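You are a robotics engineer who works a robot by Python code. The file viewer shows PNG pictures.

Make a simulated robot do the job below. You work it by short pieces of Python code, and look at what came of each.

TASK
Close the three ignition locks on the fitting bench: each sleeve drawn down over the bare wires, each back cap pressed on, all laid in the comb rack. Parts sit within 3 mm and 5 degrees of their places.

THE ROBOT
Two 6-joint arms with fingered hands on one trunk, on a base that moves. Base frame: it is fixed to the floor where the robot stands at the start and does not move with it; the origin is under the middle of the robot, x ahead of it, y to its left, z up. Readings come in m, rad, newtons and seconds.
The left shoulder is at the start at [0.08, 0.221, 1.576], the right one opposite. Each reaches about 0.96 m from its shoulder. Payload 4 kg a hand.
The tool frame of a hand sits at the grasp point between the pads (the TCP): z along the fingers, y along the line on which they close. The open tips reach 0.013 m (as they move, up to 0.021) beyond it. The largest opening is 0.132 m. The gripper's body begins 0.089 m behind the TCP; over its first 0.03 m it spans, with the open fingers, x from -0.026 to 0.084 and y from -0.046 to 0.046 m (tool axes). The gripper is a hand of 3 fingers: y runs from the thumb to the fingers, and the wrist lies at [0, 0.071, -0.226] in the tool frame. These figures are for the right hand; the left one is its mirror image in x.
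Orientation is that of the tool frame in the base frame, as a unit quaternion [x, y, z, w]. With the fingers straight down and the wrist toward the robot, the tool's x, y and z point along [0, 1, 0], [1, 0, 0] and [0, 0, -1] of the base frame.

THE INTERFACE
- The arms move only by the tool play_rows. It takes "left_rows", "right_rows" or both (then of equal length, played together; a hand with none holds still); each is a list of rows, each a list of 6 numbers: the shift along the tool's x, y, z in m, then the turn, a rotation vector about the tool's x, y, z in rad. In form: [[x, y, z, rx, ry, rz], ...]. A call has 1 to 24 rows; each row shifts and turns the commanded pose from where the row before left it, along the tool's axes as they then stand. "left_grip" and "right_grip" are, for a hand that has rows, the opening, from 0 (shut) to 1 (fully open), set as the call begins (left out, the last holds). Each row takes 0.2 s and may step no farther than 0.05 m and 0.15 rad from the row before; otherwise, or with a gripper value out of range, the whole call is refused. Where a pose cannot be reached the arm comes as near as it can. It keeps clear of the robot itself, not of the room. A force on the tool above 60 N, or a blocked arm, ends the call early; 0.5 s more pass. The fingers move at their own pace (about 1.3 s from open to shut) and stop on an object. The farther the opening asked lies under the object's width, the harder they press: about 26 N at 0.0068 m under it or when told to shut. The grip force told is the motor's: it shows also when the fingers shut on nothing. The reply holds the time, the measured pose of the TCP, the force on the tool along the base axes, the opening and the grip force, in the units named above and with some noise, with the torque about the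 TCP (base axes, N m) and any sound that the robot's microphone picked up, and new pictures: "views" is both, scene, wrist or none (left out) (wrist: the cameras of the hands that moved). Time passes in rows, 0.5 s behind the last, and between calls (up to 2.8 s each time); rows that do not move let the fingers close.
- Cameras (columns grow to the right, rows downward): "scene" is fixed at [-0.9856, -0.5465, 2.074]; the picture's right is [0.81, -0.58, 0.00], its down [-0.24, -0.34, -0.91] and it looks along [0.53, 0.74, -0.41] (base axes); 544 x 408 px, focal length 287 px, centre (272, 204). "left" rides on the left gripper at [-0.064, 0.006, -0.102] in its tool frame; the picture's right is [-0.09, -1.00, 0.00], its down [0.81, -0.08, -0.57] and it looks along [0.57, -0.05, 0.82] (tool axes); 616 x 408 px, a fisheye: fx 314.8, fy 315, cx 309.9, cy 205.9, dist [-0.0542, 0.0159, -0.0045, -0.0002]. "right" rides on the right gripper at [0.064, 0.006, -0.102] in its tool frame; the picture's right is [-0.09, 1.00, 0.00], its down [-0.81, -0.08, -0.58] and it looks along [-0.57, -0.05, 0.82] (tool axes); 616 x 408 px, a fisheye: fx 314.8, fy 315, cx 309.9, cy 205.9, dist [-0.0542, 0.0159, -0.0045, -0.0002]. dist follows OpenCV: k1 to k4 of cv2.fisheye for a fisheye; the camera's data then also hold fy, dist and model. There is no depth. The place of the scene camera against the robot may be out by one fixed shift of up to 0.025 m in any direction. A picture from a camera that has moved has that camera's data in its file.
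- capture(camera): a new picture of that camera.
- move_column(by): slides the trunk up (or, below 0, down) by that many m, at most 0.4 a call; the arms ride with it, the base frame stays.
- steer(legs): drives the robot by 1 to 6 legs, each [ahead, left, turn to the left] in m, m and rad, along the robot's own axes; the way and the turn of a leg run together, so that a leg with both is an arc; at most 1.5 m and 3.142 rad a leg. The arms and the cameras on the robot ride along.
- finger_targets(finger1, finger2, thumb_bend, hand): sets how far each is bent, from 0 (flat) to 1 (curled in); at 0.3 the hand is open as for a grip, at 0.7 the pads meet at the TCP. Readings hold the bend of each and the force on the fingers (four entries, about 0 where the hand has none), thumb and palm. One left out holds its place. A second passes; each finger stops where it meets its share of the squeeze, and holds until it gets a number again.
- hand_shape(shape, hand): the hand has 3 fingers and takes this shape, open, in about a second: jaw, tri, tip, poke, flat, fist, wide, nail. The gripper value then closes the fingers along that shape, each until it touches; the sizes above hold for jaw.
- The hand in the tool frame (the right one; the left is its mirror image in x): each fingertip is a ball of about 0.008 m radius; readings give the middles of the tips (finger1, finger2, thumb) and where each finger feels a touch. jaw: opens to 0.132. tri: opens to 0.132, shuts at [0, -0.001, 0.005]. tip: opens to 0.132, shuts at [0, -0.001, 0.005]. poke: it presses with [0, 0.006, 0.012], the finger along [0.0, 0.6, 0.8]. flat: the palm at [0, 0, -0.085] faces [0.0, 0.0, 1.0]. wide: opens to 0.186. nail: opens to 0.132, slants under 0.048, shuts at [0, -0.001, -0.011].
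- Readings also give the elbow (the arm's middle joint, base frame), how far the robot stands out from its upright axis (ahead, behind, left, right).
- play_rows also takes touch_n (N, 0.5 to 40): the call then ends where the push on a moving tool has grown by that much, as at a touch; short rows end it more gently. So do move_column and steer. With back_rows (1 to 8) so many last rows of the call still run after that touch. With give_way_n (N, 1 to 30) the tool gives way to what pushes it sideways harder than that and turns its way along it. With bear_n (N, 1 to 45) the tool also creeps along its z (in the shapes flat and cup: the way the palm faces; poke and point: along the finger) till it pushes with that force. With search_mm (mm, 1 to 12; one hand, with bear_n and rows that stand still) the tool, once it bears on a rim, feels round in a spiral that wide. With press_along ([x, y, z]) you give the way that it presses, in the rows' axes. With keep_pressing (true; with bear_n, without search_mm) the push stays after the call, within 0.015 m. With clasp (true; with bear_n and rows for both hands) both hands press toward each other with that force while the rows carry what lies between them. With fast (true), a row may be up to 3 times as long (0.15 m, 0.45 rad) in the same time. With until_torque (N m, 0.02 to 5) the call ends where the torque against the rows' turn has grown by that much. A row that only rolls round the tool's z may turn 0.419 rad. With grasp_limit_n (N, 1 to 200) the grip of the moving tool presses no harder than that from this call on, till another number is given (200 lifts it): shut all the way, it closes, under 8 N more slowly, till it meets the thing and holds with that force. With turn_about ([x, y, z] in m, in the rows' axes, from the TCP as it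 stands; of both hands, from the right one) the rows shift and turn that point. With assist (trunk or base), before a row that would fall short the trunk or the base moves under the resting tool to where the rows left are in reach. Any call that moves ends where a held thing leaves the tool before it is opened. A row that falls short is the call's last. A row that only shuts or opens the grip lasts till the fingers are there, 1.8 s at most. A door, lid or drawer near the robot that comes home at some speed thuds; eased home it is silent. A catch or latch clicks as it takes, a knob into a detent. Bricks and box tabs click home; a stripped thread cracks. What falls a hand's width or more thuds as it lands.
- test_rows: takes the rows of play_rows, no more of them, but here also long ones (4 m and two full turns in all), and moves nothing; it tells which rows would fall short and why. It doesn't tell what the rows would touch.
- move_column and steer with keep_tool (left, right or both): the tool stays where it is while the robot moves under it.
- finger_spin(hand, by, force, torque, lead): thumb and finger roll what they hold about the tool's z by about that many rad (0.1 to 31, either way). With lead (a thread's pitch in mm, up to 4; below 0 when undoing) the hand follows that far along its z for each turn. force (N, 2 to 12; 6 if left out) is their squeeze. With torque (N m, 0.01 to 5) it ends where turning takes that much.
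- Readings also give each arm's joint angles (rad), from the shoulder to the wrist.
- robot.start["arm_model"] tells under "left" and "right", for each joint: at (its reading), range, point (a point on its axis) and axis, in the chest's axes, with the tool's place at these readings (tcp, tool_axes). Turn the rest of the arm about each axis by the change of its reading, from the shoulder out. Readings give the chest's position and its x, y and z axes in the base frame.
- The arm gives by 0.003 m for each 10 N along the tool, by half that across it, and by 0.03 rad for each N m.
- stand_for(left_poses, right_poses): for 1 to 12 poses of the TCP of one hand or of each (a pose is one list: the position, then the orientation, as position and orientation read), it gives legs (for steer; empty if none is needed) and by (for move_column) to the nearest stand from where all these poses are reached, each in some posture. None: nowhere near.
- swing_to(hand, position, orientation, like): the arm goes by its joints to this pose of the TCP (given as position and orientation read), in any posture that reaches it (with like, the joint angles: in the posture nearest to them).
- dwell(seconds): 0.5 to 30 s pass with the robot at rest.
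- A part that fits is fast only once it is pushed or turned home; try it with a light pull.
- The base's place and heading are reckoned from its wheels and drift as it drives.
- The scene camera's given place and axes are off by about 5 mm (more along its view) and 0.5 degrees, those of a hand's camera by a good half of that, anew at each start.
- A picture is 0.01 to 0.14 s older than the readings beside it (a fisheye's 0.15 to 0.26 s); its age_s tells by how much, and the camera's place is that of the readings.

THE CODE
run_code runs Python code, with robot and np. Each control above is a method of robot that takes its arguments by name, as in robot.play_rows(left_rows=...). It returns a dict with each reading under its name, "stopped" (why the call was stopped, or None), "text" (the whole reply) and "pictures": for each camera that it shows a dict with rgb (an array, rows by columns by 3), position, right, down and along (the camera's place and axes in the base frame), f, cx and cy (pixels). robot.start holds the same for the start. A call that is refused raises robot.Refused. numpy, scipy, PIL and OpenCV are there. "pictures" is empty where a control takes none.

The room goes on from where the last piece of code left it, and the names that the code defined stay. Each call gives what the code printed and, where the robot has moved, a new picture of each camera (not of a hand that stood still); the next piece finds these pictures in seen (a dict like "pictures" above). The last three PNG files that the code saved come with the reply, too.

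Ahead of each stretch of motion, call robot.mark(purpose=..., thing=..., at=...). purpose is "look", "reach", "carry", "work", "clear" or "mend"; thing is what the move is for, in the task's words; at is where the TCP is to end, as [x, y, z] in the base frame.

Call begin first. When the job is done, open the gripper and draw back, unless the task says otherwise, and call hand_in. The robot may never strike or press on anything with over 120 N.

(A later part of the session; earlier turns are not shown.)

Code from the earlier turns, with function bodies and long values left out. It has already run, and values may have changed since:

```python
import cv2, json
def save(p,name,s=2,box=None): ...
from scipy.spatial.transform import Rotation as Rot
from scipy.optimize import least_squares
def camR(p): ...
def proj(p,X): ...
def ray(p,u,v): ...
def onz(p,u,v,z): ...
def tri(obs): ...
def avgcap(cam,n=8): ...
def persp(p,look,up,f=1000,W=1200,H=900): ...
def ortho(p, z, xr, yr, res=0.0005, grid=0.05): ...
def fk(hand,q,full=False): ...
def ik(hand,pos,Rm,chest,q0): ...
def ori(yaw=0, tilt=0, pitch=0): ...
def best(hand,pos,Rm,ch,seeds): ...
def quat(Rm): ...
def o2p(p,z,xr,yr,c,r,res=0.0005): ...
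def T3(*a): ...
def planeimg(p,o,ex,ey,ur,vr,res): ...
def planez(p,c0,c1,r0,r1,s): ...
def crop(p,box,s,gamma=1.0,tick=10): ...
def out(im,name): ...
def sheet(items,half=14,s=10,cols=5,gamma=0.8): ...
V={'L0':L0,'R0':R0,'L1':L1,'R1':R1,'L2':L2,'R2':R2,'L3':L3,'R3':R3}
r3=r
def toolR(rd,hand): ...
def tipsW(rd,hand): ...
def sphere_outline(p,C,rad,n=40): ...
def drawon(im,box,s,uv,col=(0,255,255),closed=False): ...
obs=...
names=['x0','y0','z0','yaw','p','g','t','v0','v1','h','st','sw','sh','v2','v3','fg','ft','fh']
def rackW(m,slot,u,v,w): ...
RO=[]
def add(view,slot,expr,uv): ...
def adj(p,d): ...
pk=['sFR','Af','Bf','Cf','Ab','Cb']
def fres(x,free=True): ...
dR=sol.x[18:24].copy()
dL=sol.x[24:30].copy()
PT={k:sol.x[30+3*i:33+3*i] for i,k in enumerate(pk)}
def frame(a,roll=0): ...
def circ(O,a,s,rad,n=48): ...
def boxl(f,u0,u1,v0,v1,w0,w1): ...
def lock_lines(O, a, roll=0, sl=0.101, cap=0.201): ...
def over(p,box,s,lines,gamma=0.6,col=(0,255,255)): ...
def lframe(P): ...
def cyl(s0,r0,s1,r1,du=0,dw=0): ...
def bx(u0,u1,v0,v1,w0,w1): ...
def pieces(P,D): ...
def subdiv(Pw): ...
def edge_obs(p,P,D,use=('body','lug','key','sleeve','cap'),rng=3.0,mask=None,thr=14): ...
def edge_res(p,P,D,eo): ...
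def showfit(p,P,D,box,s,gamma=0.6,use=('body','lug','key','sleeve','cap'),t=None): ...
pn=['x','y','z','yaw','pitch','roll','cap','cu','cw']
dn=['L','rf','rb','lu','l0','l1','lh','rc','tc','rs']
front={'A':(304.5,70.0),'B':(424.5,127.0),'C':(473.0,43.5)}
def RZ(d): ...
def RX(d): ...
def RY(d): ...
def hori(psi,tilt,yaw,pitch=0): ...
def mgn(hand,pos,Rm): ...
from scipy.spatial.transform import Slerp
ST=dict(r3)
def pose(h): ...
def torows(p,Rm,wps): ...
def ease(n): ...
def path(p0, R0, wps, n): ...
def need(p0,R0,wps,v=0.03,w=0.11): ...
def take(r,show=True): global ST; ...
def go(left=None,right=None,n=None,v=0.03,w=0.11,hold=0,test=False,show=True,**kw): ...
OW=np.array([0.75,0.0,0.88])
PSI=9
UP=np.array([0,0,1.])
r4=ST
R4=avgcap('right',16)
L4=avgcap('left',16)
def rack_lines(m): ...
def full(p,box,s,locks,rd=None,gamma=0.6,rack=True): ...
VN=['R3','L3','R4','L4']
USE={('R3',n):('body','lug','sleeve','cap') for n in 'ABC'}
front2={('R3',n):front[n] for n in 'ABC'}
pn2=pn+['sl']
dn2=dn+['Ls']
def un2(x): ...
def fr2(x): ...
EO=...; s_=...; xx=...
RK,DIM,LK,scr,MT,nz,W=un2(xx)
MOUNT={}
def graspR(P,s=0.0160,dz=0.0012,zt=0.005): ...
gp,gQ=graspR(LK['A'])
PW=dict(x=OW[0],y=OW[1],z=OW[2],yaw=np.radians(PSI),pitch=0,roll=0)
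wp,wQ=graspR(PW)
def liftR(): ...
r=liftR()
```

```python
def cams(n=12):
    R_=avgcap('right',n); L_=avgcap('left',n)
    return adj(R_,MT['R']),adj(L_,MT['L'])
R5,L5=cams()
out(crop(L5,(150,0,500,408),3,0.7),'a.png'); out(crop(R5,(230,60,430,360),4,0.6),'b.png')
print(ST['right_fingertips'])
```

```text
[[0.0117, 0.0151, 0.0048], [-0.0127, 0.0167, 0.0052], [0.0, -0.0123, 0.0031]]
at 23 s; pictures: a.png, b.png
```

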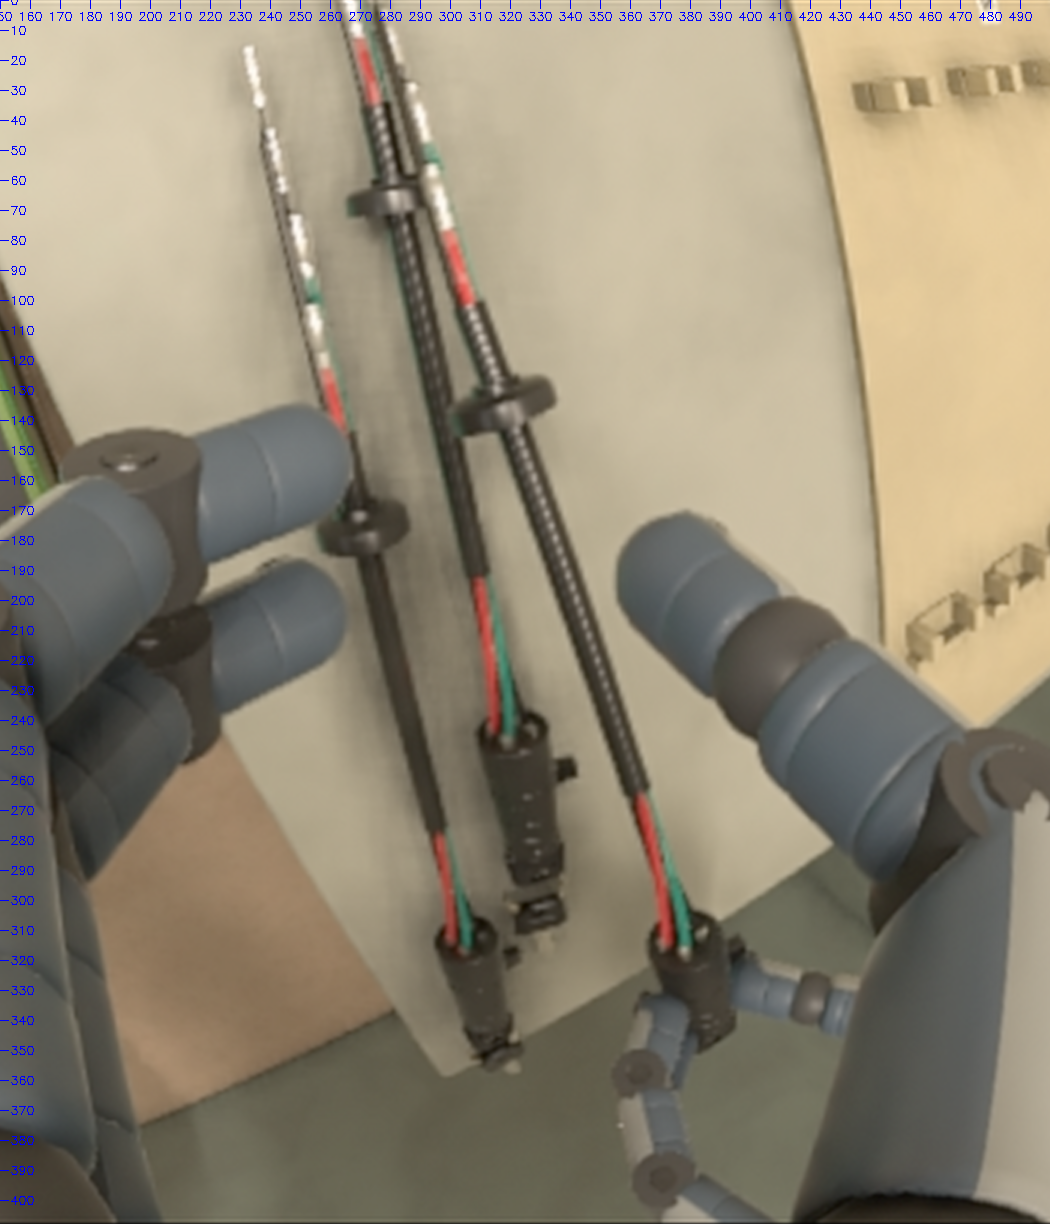

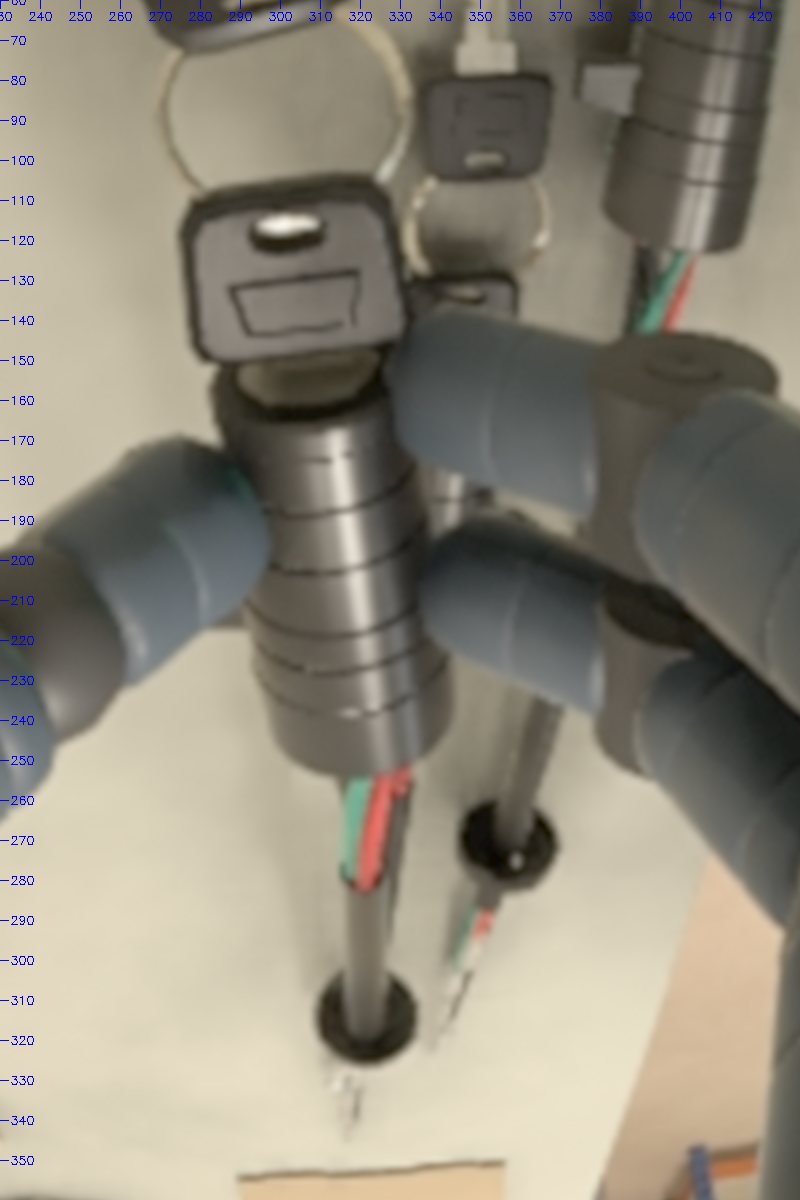

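```python
sf,e=tri([(R5,320.5,279),(L5,363.5,264.5)]); print('sleeve front',sf,e)
cp,e=tri([(R5,321.7,313.8),(L5,318,134.5)]); print('cap',cp,e)
print('B cap',tri([(R5,357,271),(L5,279,67)]))
d=cp-sf; print(np.linalg.norm(d),np.degrees(np.arctan2(d[2],np.hypot(*d[:2]))),np.degrees(np.arctan2(-d[0],d[1])))
P=dict(PW,sl=0.101,cap=0.201); P['y']-=0.0014
out(np.hstack([showfit(R5,P,DIM,(250,90,390,370),4,use=('body','lug','key','sleeve','cap')),showfit(L5,P,DIM,(270,90,430,370),4,use=('body','lug','key','sleeve','cap'))]),'a.png')
out(crop(L5,(340,250,440,370),9,0.55),'b.png')
```

```text
sleeve front [0.74   0.1003 0.8689] [array([ 2.1, -0.8]), array([ 1.7, -0.8])]
cap [0.7356 0.1998 0.8424] [array([ 1.1, -0.4]), array([ 1.5, -0.7])]
B cap (array([0.7147, 0.2374, 0.7809]), [array([-19.4,   9.5]), array([-25.5,  17.7])])
0.10311398370150421 -14.87811914778358 2.5500970565085557
at 23 s; pictures: a.png, b.png
```

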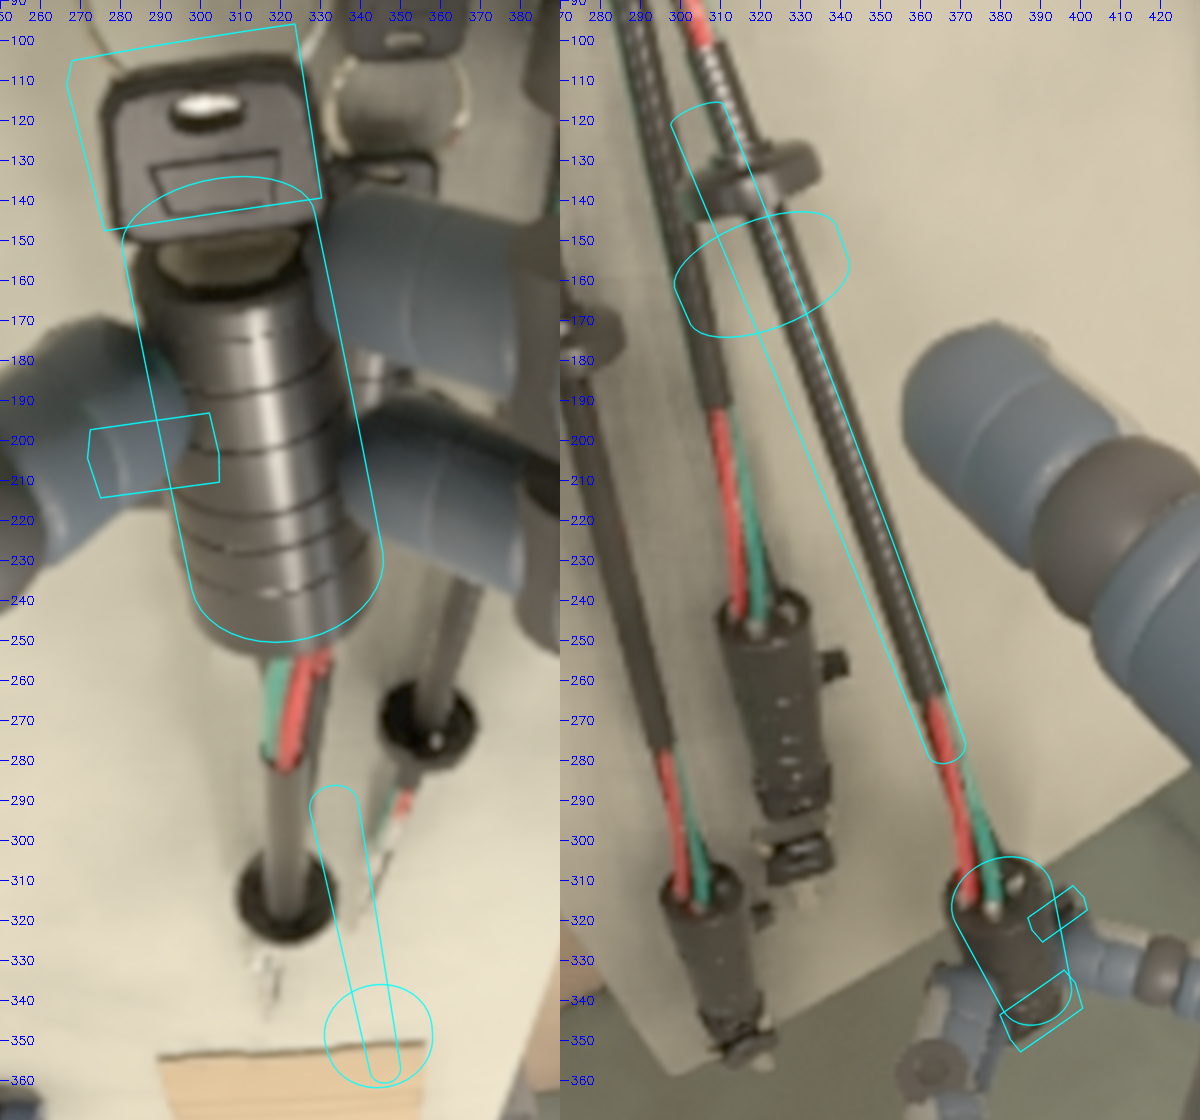

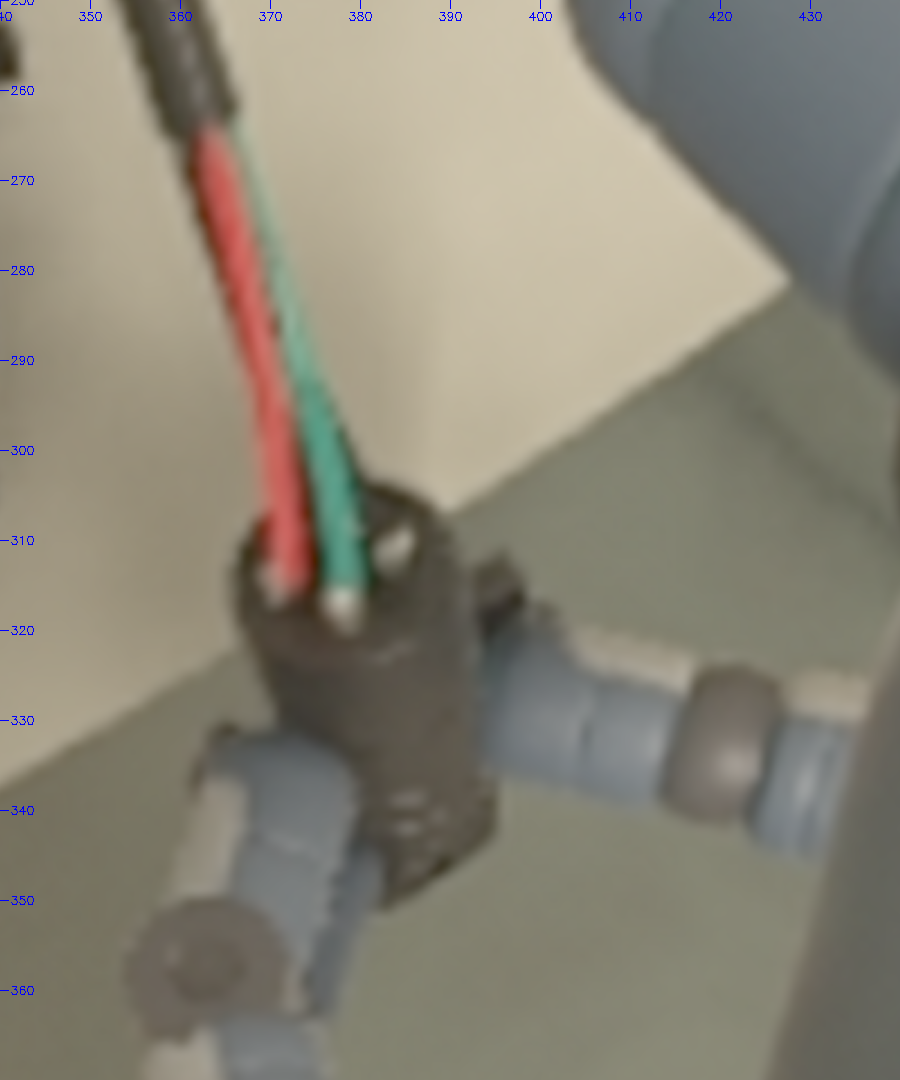

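```python
print('B cap',onz(L5,279,67,0.8135),'B sleeve front',onz(L5,309.5,192,0.8135),'B sleeve back',onz(L5,275,34.5,0.8135),'B back face',onz(L5,321,243,0.8135))
print('C cap',onz(L5,271,174.5,0.8135),onz(R5,357,271,0.8135))
print('A sleeve back',tri([(L5,307,101),(R5,320,327)]))
for u,v in [(317,343)]:
    for z in [0.805,0.812,0.82]: print(onz(R5,u,v,z))
out(crop(R5,(295,290,375,360),12,0.9),'a.png'); out(crop(L5,(250,0,340,110),9,0.9),'b.png')
S5=avgcap('scene',12); save(S5,'c.png',8,(400,215,500,310))
```

```text
B cap [0.7287 0.2482 0.8135] B sleeve front [0.7278 0.1456 0.8135] B sleeve back [0.7317 0.2723 0.8135] B back face [0.7266 0.0928 0.8135]
C cap [0.7018 0.1722 0.8135] [0.7035 0.1731 0.8135]
A sleeve back (array([0.7348, 0.2247, 0.844 ]), [array([ 4.4, -1.9]), array([ 2.9, -1.2])])
[0.7369 0.3693 0.805 ]
[0.7374 0.3519 0.812 ]
[0.738  0.3319 0.82  ]
at 23 s; pictures: a.png, b.png, c.png
```

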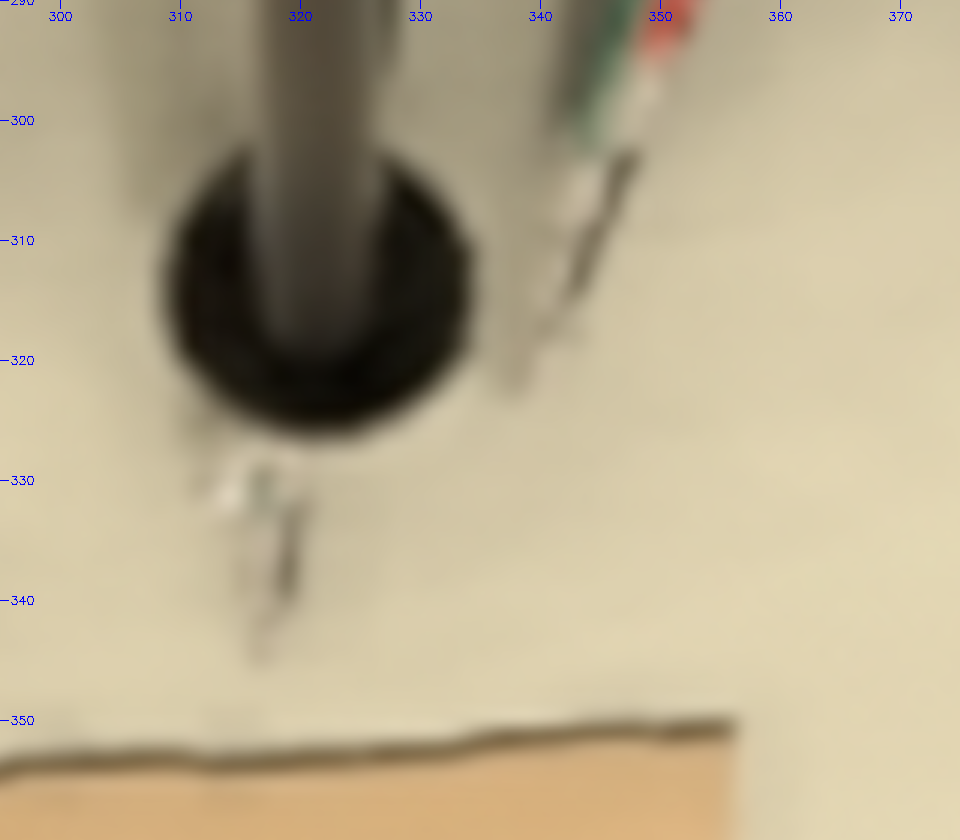

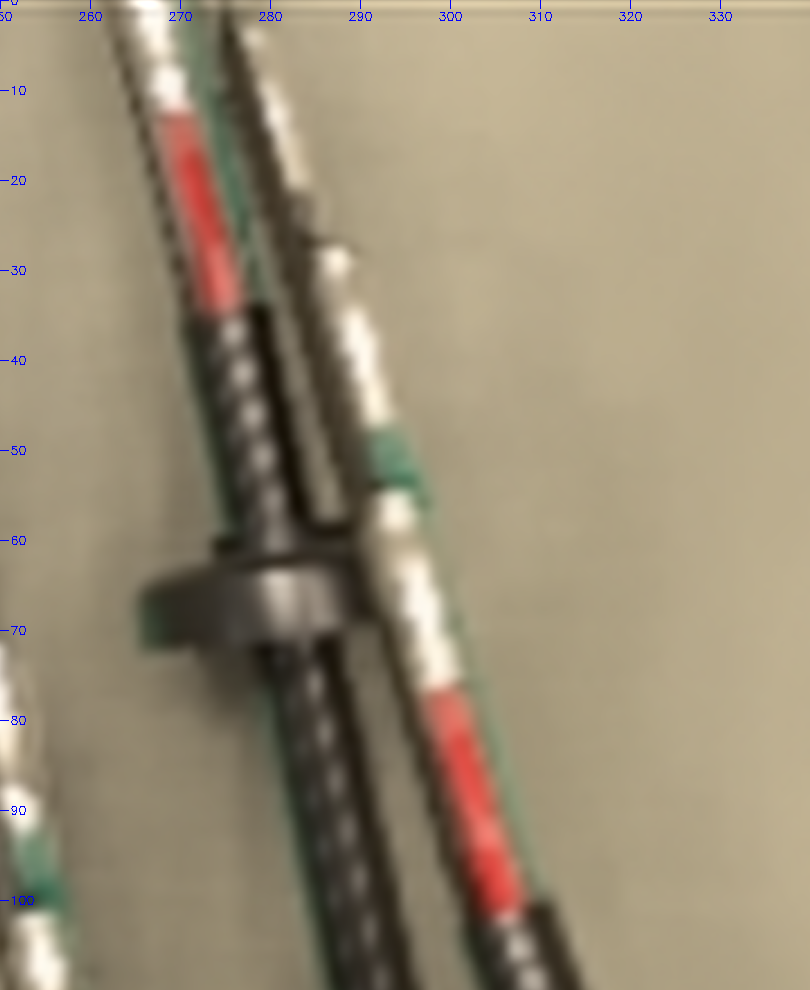

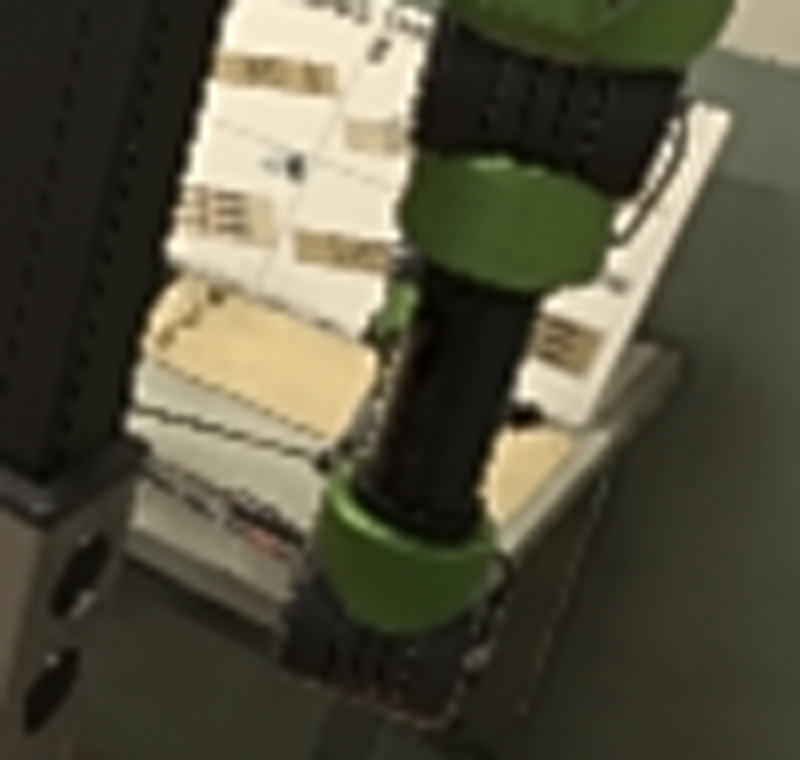

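```python
def cframe(P,D):
    O,Rm=lframe(P); piv=O+Rm[:,1]*D['L']
    Rc=Rm@(Rot.from_euler('z',P.get('by',0))*Rot.from_euler('x',P.get('bp',0))).as_matrix()
    return piv-Rc[:,1]*D['L'],Rc
def pieces(P,D):
    O,Rm=lframe(P); Oc,Rc=cframe(P,D)
    a={'body':cyl(0,D['rf'],D['L'],D['rb']),'lug':bx(0.005,D['lu'],D['l0'],D['l1'],-D['lh'],D['lh']),
       'key':bx(-D['kw'],D['kw'],-D['k1'],-D['k0'],-D['kh'],D['kh']),'ring':bx(-0.013,0.013,-0.07,-D['k1']+0.002,-0.008,0.004)}
    b={'sleeve':cyl(P['sl'],D['rs'],P['sl']+D['Ls'],D['rs']),'cap':cyl(P['cap'],D['rc'],P['cap']+D['tc'],D['rc'],P.get('cu',0),P.get('cw',0)),
       'wires':cyl(D['L']-0.001,0.0085 if P['sl']>0.06 else 0.003,max(P['sl'],D['L'])+0.001,0.004),'tail':cyl(P['sl']+D['Ls']-0.001,0.004,0.31,0.004)}
    return {**{k:O+v@Rm.T for k,v in a.items()},**{k:Oc+v@Rc.T for k,v in b.items()}}
def kp(P,k):
    O,Rm=lframe(P); Oc,Rc=cframe(P,DIM)
    if k=='front': return O
    if k=='back': return O+Rm[:,1]*DIM['L']
    if k=='sf': return Oc+Rc[:,1]*P['sl']
    if k=='sb': return Oc+Rc[:,1]*(P['sl']+DIM['Ls'])
    if k=='cap': return Oc+Rc[:,1]*(P['cap']+DIM['tc']/2)+Rc[:,0]*P.get('cu',0)+Rc[:,2]*P.get('cw',0)
    if k=='lug': return O+Rm@[DIM['lu'],(DIM['l0']+DIM['l1'])/2,0]
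def fingermask(p,rd,grow=0):
    # the fingers, roughly: tip balls and slanted links
    m=np.zeros(p['rgb'].shape[:2],np.uint8)
    for h in ['left','right']:
        Rm=toolR(rd,h); T=np.array(rd[h+'_position'])
        for t in rd[h+'_fingertips']:
            t=np.array(t); sg=1 if abs(t[0])>0.006 else -1
            for k in np.linspace(0,0.06,13):
                C=T+Rm@(t+[0,sg*min(k,0.05)*0.72,-k*0.69])
                uv=sphere_outline(p,C,0.0098+k*0.06)
                if uv.min()>-2000: cv2.fillConvexPoly(m,uv.astype(np.int32),1)
    return m
def fitlock(P,vs,free,pts=(),prior=None,its=3,rng=3):
    # vs: (picture, pieces, mask); pts: (picture, key point, u, v)
    P=dict(P); P0=dict(P); prior=prior or {}
    for it_ in range(0 if pts else 1,its+1):
        eo=[(p,edge_obs(p,P,DIM,use=u,mask=m,rng=rng if it_<its else 2)) for p,u,m in vs] if it_ else []
        xi=np.array([P.get(k,0.) for k in free])
        def f(x):
            Q=dict(P); Q.update(zip(free,x))
            return np.concatenate([edge_res(p,Q,DIM,e) for p,e in eo]+[(proj(p,kp(Q,k))-[u,v])*1.5 for p,k,u,v in pts]+[(x-xi)*np.array([3 if k in('yaw','pitch','roll','by','bp') else 30 for k in free]),[(Q[k]-P0.get(k,0))/sg for k,sg in prior.items()]])
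        s_=least_squares(f,xi,loss='soft_l1',f_scale=1.0 if it_ else 5,x_scale=1e-3); P.update(zip(free,s_.x))
    print({k:(round(float(np.degrees(v)),1) if k in('yaw','pitch','roll','by','bp') else round(float(v),4)) for k,v in P.items()},'rms %.2f'%np.std(s_.fun),[len(e) for p,e in eo])
    return P
ALL=('body','lug','sleeve','cap')
mR,mL=fingermask(R5,ST),fingermask(L5,ST)
HA=fitlock(dict(PW,sl=0.101,cap=0.201,by=-0.11,bp=-0.25),[(R5,('body','key','sleeve','cap'),mR),(L5,ALL,mL)],['x','y','z','yaw','pitch','roll','by','bp','cap','sl'],
  pts=[(R5,'front',305.5,155.5),(L5,'back',378.8,313.8),(R5,'sf',320.5,279),(L5,'sf',363.5,264.5),(R5,'cap',321.7,313.8),(L5,'cap',318,134.5),(L5,'sb',307,101),(L5,'lug',397,315)])
LK['B']=fitlock(dict(LK['B'],yaw=-0.05,by=0,bp=0),[(L5,ALL,mL)],['x','y','yaw','roll','by','cap'],pts=[(L5,'back',321,243),(L5,'sf',309.5,192),(L5,'sb',275,34.5),(L5,'cap',281,67),(L5,'lug',341.5,255)])
t=showfit(R5,HA,DIM,(250,60,430,370),4); showfit(R5,LK['B'],DIM,(250,60,430,370),4,t=t,use=('key',)); showfit(R5,LK['C'],DIM,(250,60,430,370),4,t=t)
t2=showfit(L5,HA,DIM,(250,60,430,370),4); showfit(L5,LK['B'],DIM,(250,60,430,370),4,t=t2); showfit(L5,LK['C'],DIM,(250,60,430,370),4,t=t2)
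out(np.hstack([t,t2]),'a.png')
```

```text
{'x': 0.749, 'y': 0.003, 'z': 0.8793, 'yaw': 7.3, 'pitch': -1.0, 'roll': -11.1, 'sl': 0.0981, 'cap': 0.1982, 'by': -6.6, 'bp': -12.0} rms 1.16 [111, 148]
{'x': 0.7232, 'y': 0.045, 'z': 0.8134, 'yaw': -3.5, 'pitch': -0.2, 'roll': 8.4, 'sl': 0.1009, 'cap': 0.2012, 'cu': -0.0003, 'cw': 0.0002, 'by': 1.6, 'bp': 0.0} rms 0.37 [177]
at 23 s; pictures: a.png
```

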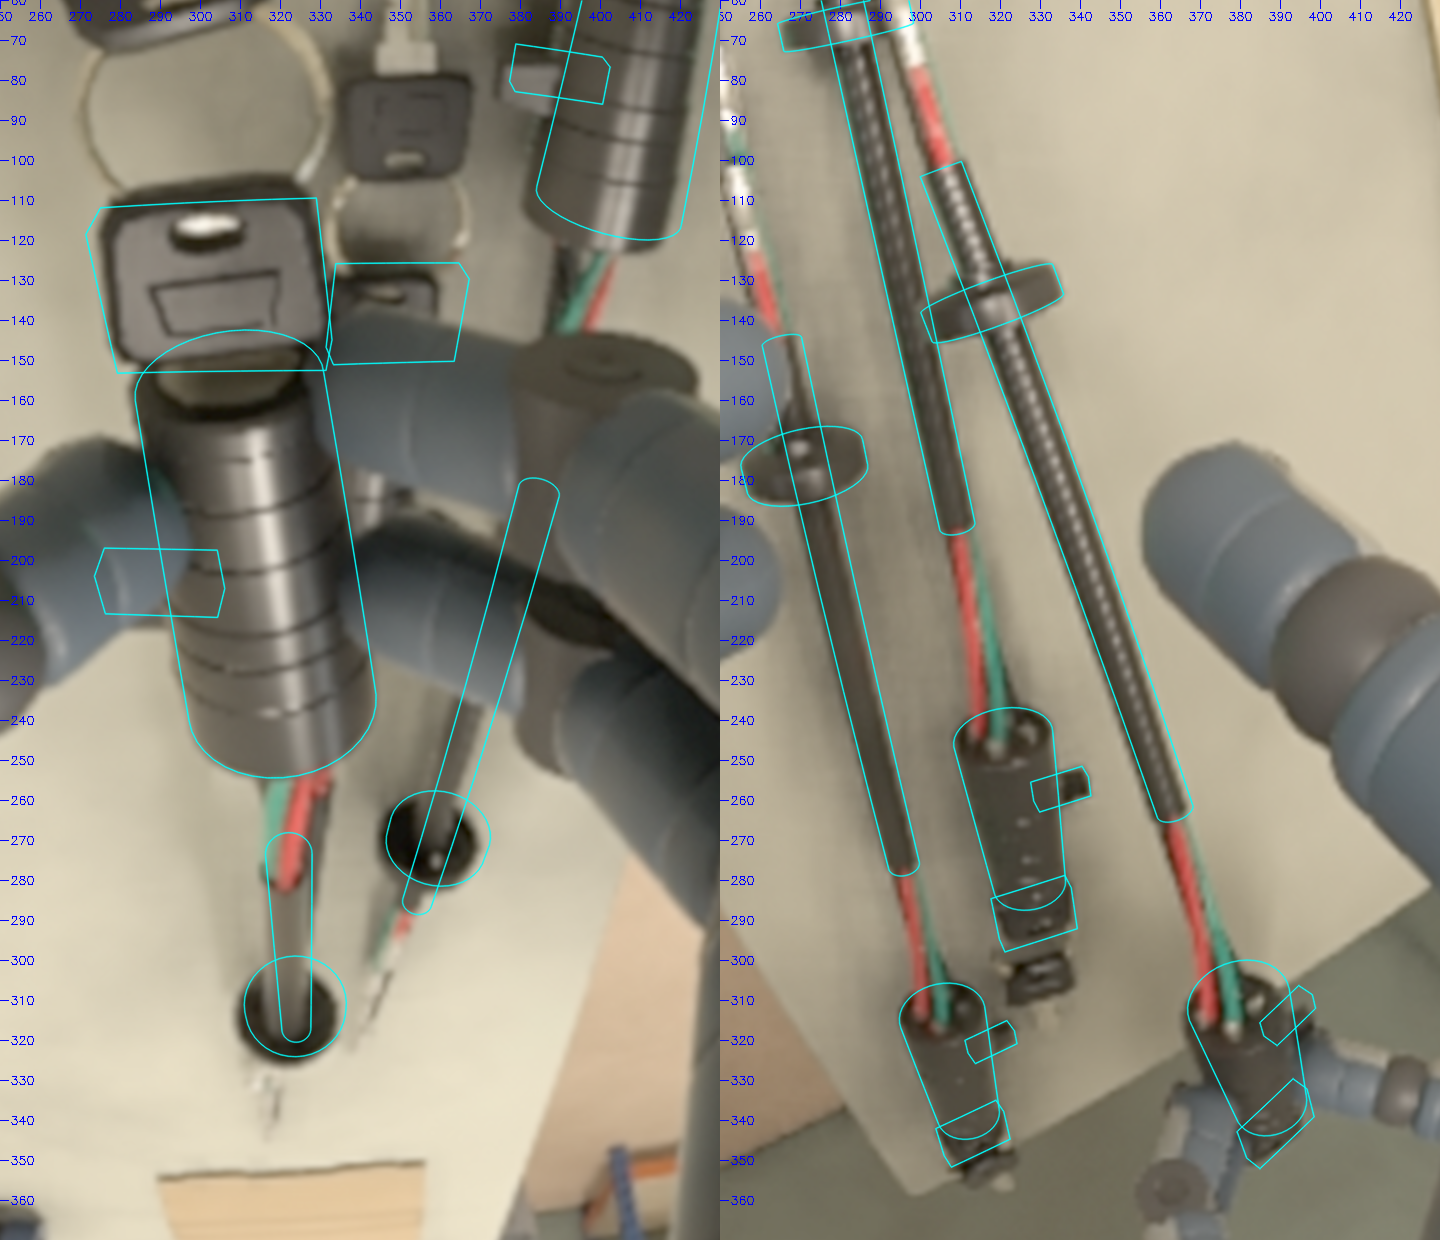

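```python
def fromtcp(p,rd,h):
    q=dict(p); Rm=toolR(rd,h); q['position']=np.array(rd[h+'_position'])+Rm@MOUNT[h][0]
    q['right'],q['down'],q['along']=MOUNT[h][1]@Rm.T; return q
print(L5['position'],adj(L4,MT['L'])['position'],W['L4']['position'],fromtcp(L5,ST,'left')['position'])
print(np.degrees(Rot.from_matrix(camR(L5).T@camR(adj(L4,MT['L']))).as_rotvec()))
print(R5['position'],fromtcp(R5,ST,'right')['position'],np.degrees(Rot.from_matrix(camR(R5).T@camR(fromtcp(R5,ST,'right'))).as_rotvec()))
R5b,L5b=fromtcp(R5,ST,'right'),fromtcp(L5,ST,'left')
out(full(R5b,(0,20,440,380),3,[LK['C']],ST),'a.png')
out(full(L5b,(220,10,540,370),3.3,[LK['C']],ST),'b.png')
```

```text
[0.662  0.2652 1.0285] [0.6611 0.2651 1.0307] [0.6617 0.2646 1.03  ] [0.6619 0.2646 1.0294]
[-0.0736 -0.0256 -0.0282]
[ 0.7501 -0.0631  0.9783] [ 0.7493 -0.0664  0.9775] [-0.0874 -0.1376 -0.0202]
at 23 s; pictures: a.png, b.png
```

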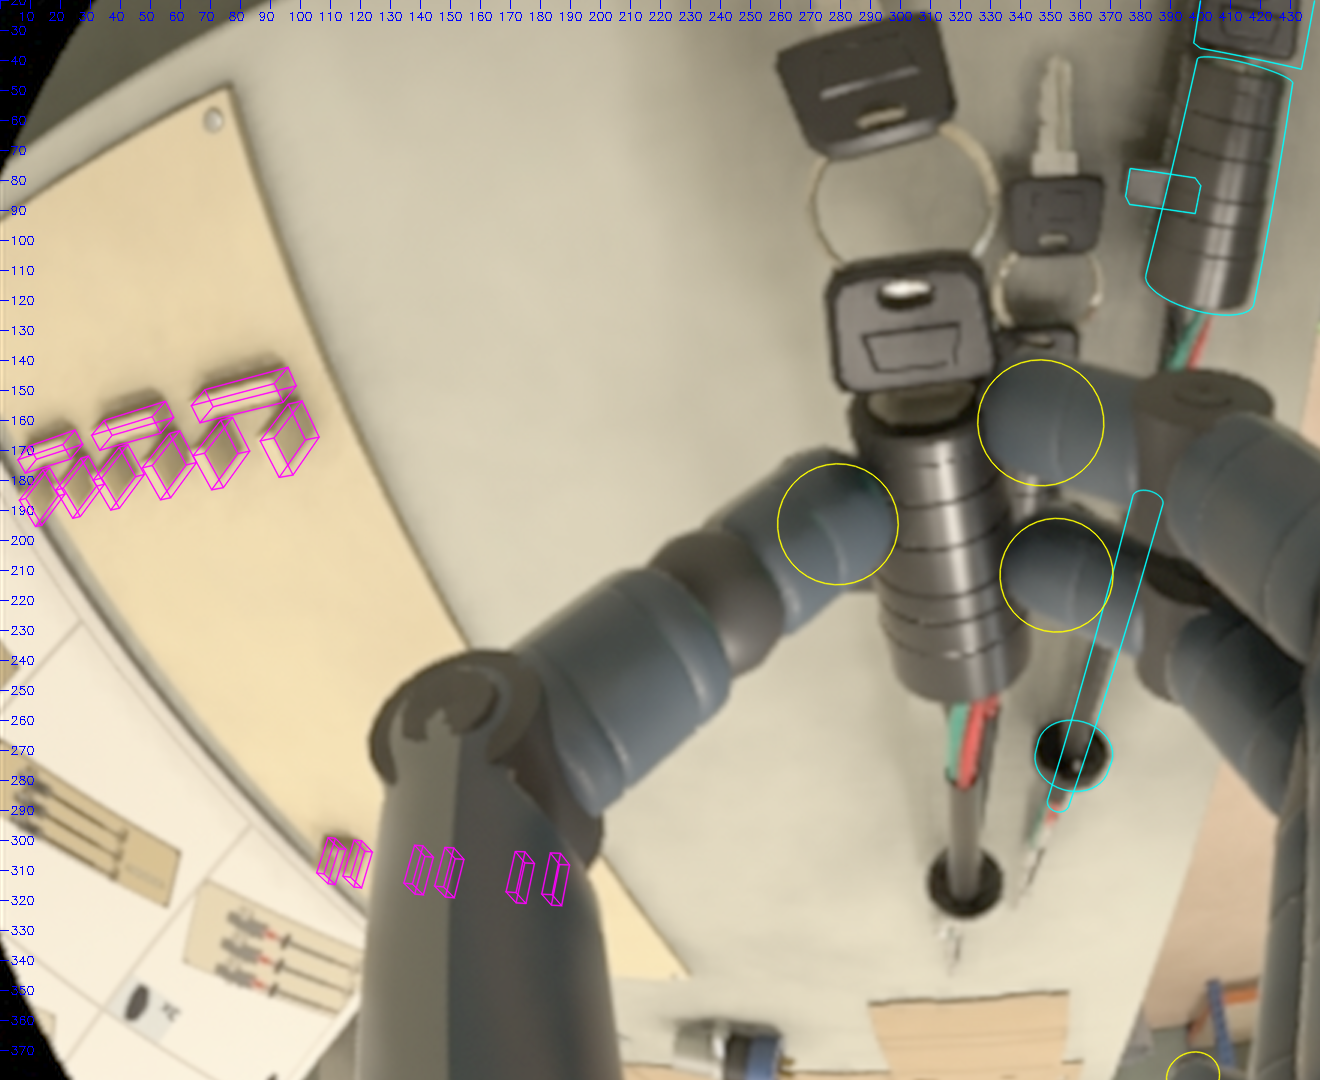

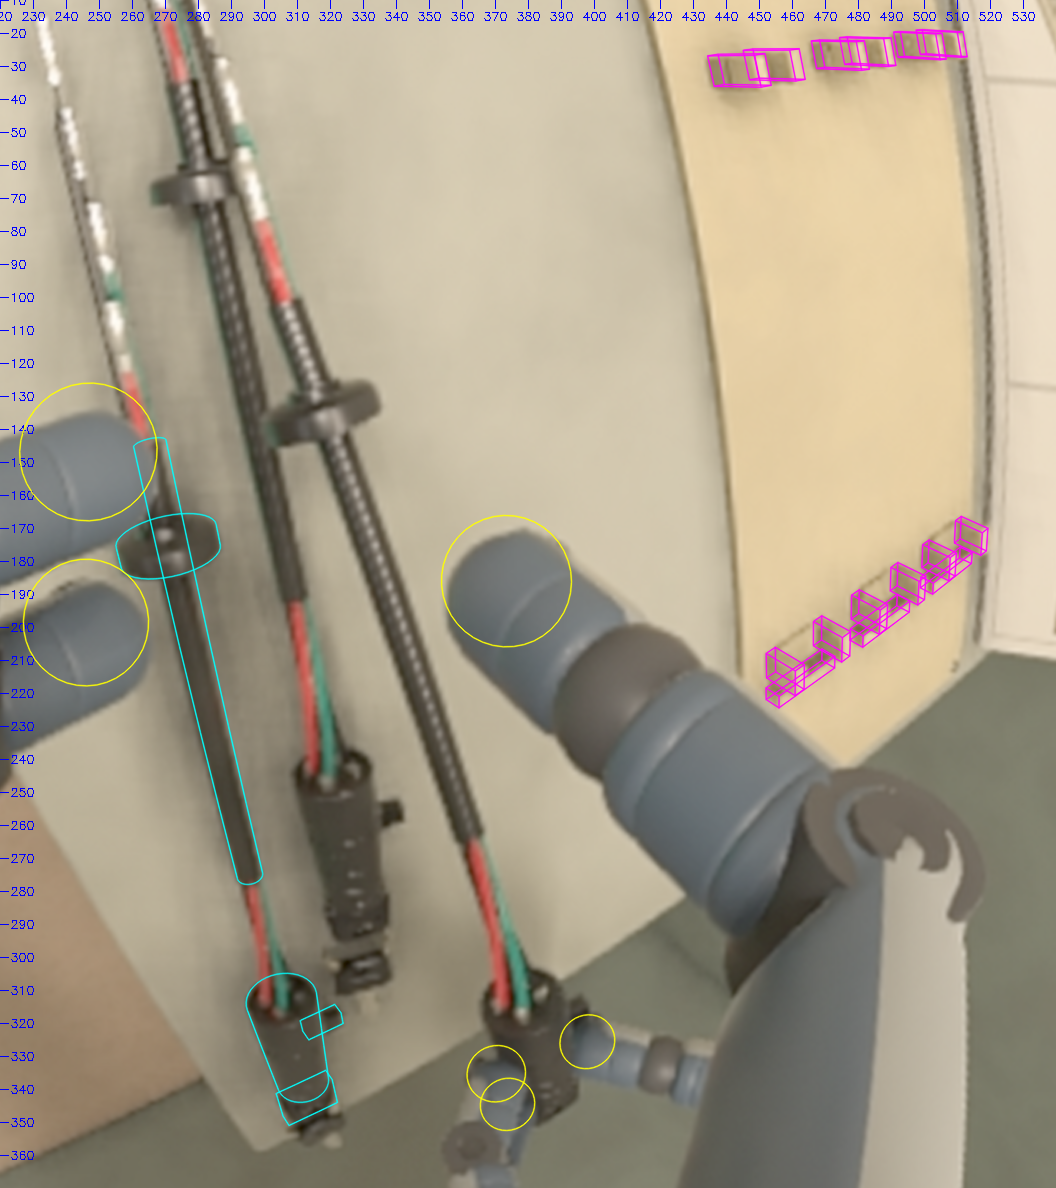

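```python
r5=ST
RD={'R3':r3,'L3':r3,'R4':r4,'L4':r4}; HN={'R':'right','L':'left'}
NOM={'right':(np.array([0.064,0.006,-0.102]),camR(dict(right=[-0.0924,0.9957,0],down=[-0.814,-0.0762,-0.576],along=[-0.5735,-0.0525,0.8176]))),
     'left':(np.array([-0.064,0.006,-0.102]),camR(dict(right=[-0.0924,-0.9957,0],down=[0.814,-0.0762,-0.576],along=[0.5735,-0.0525,0.8176])))}
MOUNT=dict(NOM); VB={v:fromtcp(V[v],RD[v],HN[v[0]]) for v in VN}
FT={'R4':[(373,156.5),(373,207),(244,192.5)],'L4':[(246,156.5),(245.5,207),(377,193)],'R3':[(484,150),(476,197),(144,202)],'L3':[(133,149.5),(141.5,197),(477,201)]}
LK0={'A':dict(x=0.8185,y=-0.011,z=0.8136,yaw=-0.1162,pitch=0,roll=-0.1,sl=0.1015,cap=0.2011,cu=0.,cw=0.),'B':dict(x=0.7239,y=0.0445,z=0.8134,yaw=-0.164,pitch=0,roll=-0.1,sl=0.101,cap=0.2008,cu=0.,cw=0.),'C':dict(LK['C'])}
def un3(x):
    i=0; m=dict(zip(names,x)); i+=18; D=dict(DIM); D.update(zip(dn2,x[i:])); i+=len(dn2); Ps={}
    for n in 'ABC': Ps[n]=dict(LK0[n]); Ps[n].update(zip(pn2,x[i:])); i+=len(pn2)
    scr=x[i:i+3]; i+=3; mt={'R':x[i:i+6],'L':x[i+6:i+12]}; i+=12; nz=x[i:i+24].reshape(-1,6); i+=24
    W={v:adj(VB[v],mt[v[0]]+nz[j]) for j,v in enumerate(VN)}
    return m,D,Ps,scr,mt,nz,W,x[i:].reshape(2,2,3)
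def fr3(x):
    m,D,Ps,scr,mt,nz,W,fo=un3(x)
    rr=[(proj(W[v],rackW(m,s,*eval(e,{},m)))-uv)/0.4 for v,s,e,uv in RO]
    for k in pk:
        if k=='sFR': X=scr
        else:
            O,Rm=lframe(Ps[k[0]]); X=O+Rm[:,1]*(Ps[k[0]]['sl']+(D['Ls'] if k[1]=='b' else 0))
        rr+=[(proj(W[v],X)-obs[k][v])/0.4 for v in VN if v in obs[k]]
    rr+=[(proj(W[v],lframe(Ps[n])[0])-uv)/0.7 for (v,n),uv in front2.items()]
    rr+=[edge_res(W[v],Ps[n],D,e)/1.0 for (v,n),e in EO.items()]
    for v,uvs in FT.items():
        h=HN[v[0]]; rd=RD[v]; mir=np.array([1 if h=='right' else -1,1,1]); pc=adj(VB[v],mt[v[0]])
        for j,uv in enumerate(uvs):
            X=np.array(rd[h+'_position'])+toolR(rd,h)@(np.array(rd[h+'_fingertips'][j])+fo[int(v[1])-3,j//2]*mir)
            rr.append((proj(pc,X)-uv)/1.0)
    sg=np.array([[0.001]*3+[0.0015]*3]*2+[[0.0004]*3+[0.0012]*3]*2)
    return np.r_[np.concatenate(rr),np.r_[mt['R'],mt['L']]/np.tile([0.002]*3+[0.004]*3,2),(nz/sg).ravel(),fo.ravel()/0.001,[Ps[n][k]*2000 for n in Ps for k in('cu','cw')]]
x3=np.r_[[RK[k] for k in names],[DIM[k] for k in dn2],[LK0[n][k] for n in 'ABC' for k in pn2],scr,np.zeros(12+24+12)]
EO={}
for it_ in range(3):
    if it_:
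        m,D,Ps,scr,mt,nz,W,fo=un3(x3); EO={(v,n):edge_obs(W[v],Ps[n],D,use=u,rng=2.2) for (v,n),u in USE.items()}
    x_prev=x3.copy()
    s_=least_squares(lambda x:np.r_[fr3(x),(x-x_prev)*10],x3,loss='soft_l1',f_scale=1.5,x_scale=1e-3,max_nfev=12); x3=s_.x
RK,DIM,Ps,scr,MT3,nz,W,fo=un3(x3)
print({k:round(float(v),4) for k,v in RK.items()}); print({k:round(float(v),4) for k,v in DIM.items()},np.std(s_.fun))
for n in Ps: print(n,{k:round(float(v),4) for k,v in Ps[n].items()})
print(MT3,nz,fo)
for v,h in [('R4','right'),('L4','left')]:
    p=adj(VB[v],MT3[v[0]]); Rm=toolR(r4,h); MOUNT[h]=(Rm.T@(p['position']-r4[h+'_position']),camR(p)@Rm); print(MOUNT[h])
LK['C']=Ps['C']
R5,L5=fromtcp(R5,ST,'right'),fromtcp(L5,ST,'left')
mR,mL=fingermask(R5,ST),fingermask(L5,ST)
HA=fitlock(dict(PW,sl=0.101,cap=0.201,by=-0.11,bp=-0.25),[(R5,('body','sleeve','cap'),mR),(L5,ALL,mL)],['x','y','z','yaw','pitch','roll','by','bp','cap','sl'],
  pts=[(R5,'front',305.5,155.5),(L5,'back',378.8,313.8),(R5,'sf',320.5,279),(L5,'sf',363.5,264.5),(R5,'cap',321.7,313.8),(L5,'cap',318,134.5),(L5,'sb',307,101),(L5,'lug',397,315)])
LK['B']=fitlock(dict(LK['B'],z=Ps['B']['z']),[(L5,ALL,mL)],['x','y','yaw','roll','by','cap'],pts=[(L5,'back',321,243),(L5,'sf',309.5,192),(L5,'sb',275,34.5),(L5,'cap',281,67),(L5,'lug',341.5,255)])
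out(np.hstack([full(R5,(240,60,430,370),4,[HA,LK['C']],ST),full(L5,(230,60,430,370),4,[HA,LK['B'],LK['C']],ST)]),'a.png')
```

```text
{'x0': 0.9715, 'y0': 0.037, 'z0': 0.8064, 'yaw': 0.0717, 'p': 0.0522, 'g': 0.0113, 't': 0.0051, 'v0': 0.0046, 'v1': 0.016, 'h': 0.0156, 'st': 0.0056, 'sw': 0.0168, 'sh': 0.0072, 'v2': 0.2187, 'v3': 0.2283, 'fg': 0.0059, 'ft': 0.0048, 'fh': 0.019}
{'L': 0.0466, 'rf': 0.009, 'rb': 0.0113, 'lu': 0.0179, 'l0': 0.024, 'l1': 0.0299, 'lh': 0.0021, 'rc': 0.0117, 'tc': 0.0056, 'rs': 0.0036, 'Ls': 0.1268, 'k0': 0.003, 'k1': 0.018, 'kw': 0.0098, 'kh': 0.0025} 0.43700041296646913
A {'x': 0.8189, 'y': -0.0095, 'z': 0.8134, 'yaw': -0.1175, 'pitch': -0.0036, 'roll': -0.1016, 'sl': 0.1021, 'cap': 0.2009, 'cu': 0.0001, 'cw': -0.0006}
B {'x': 0.7245, 'y': 0.0463, 'z': 0.8132, 'yaw': -0.1651, 'pitch': -0.0041, 'roll': -0.1142, 'sl': 0.101, 'cap': 0.2007, 'cu': -0.0003, 'cw': 0.0001}
C {'x': 0.6888, 'y': -0.0301, 'z': 0.8131, 'yaw': -0.0688, 'pitch': 0.0047, 'roll': -0.0605, 'sl': 0.1014, 'cap': 0.2004, 'cu': -0.0005, 'cw': -0.0012}
{'R': array([-0.0005, -0.0008, -0.0001, -0.003 , -0.0033, -0.0023]), 'L': array([ 0.0004, -0.0013,  0.0016,  0.0017,  0.0006,  0.003 ])} [[ 0.0006 -0.0002 -0.001  -0.0004  0.     -0.0007]
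 [-0.0007  0.0006  0.0001 -0.0005  0.0001 -0.0003]
 [-0.     -0.0002  0.0006 -0.0002 -0.0004  0.0002]
 [ 0.0002  0.     -0.0002  0.0007 -0.0001  0.0004]] [[[-0.0002  0.0008  0.0004]
  [ 0.0006 -0.0005 -0.    ]]

 [[-0.0011  0.0001 -0.0002]
  [ 0.0001 -0.0005 -0.0001]]]
(array([ 0.0648,  0.0056, -0.1016]), array([[-0.0925,  0.9957, -0.0045],
       [-0.8155, -0.0783, -0.5735],
       [-0.5713, -0.0493,  0.8192]]))
(array([-0.0641,  0.0056, -0.0999]), array([[-0.0946, -0.9955,  0.0027],
       [ 0.8127, -0.0788, -0.5773],
       [ 0.5749, -0.0524,  0.8165]]))
{'x': 0.7484, 'y': 0.001, 'z': 0.8796, 'yaw': 7.8, 'pitch': -1.3, 'roll': -1.5, 'sl': 0.1016, 'cap': 0.2017, 'by': -5.6, 'bp': -12.2} rms 0.56 [121, 172]
{'x': 0.7237, 'y': 0.0463, 'z': 0.8132, 'yaw': -3.6, 'pitch': -0.2, 'roll': 8.3, 'sl': 0.1009, 'cap': 0.201, 'cu': -0.0003, 'cw': 0.0002, 'by': 1.6, 'bp': 0.0} rms 0.34 [175]
at 23 s; pictures: a.png
```

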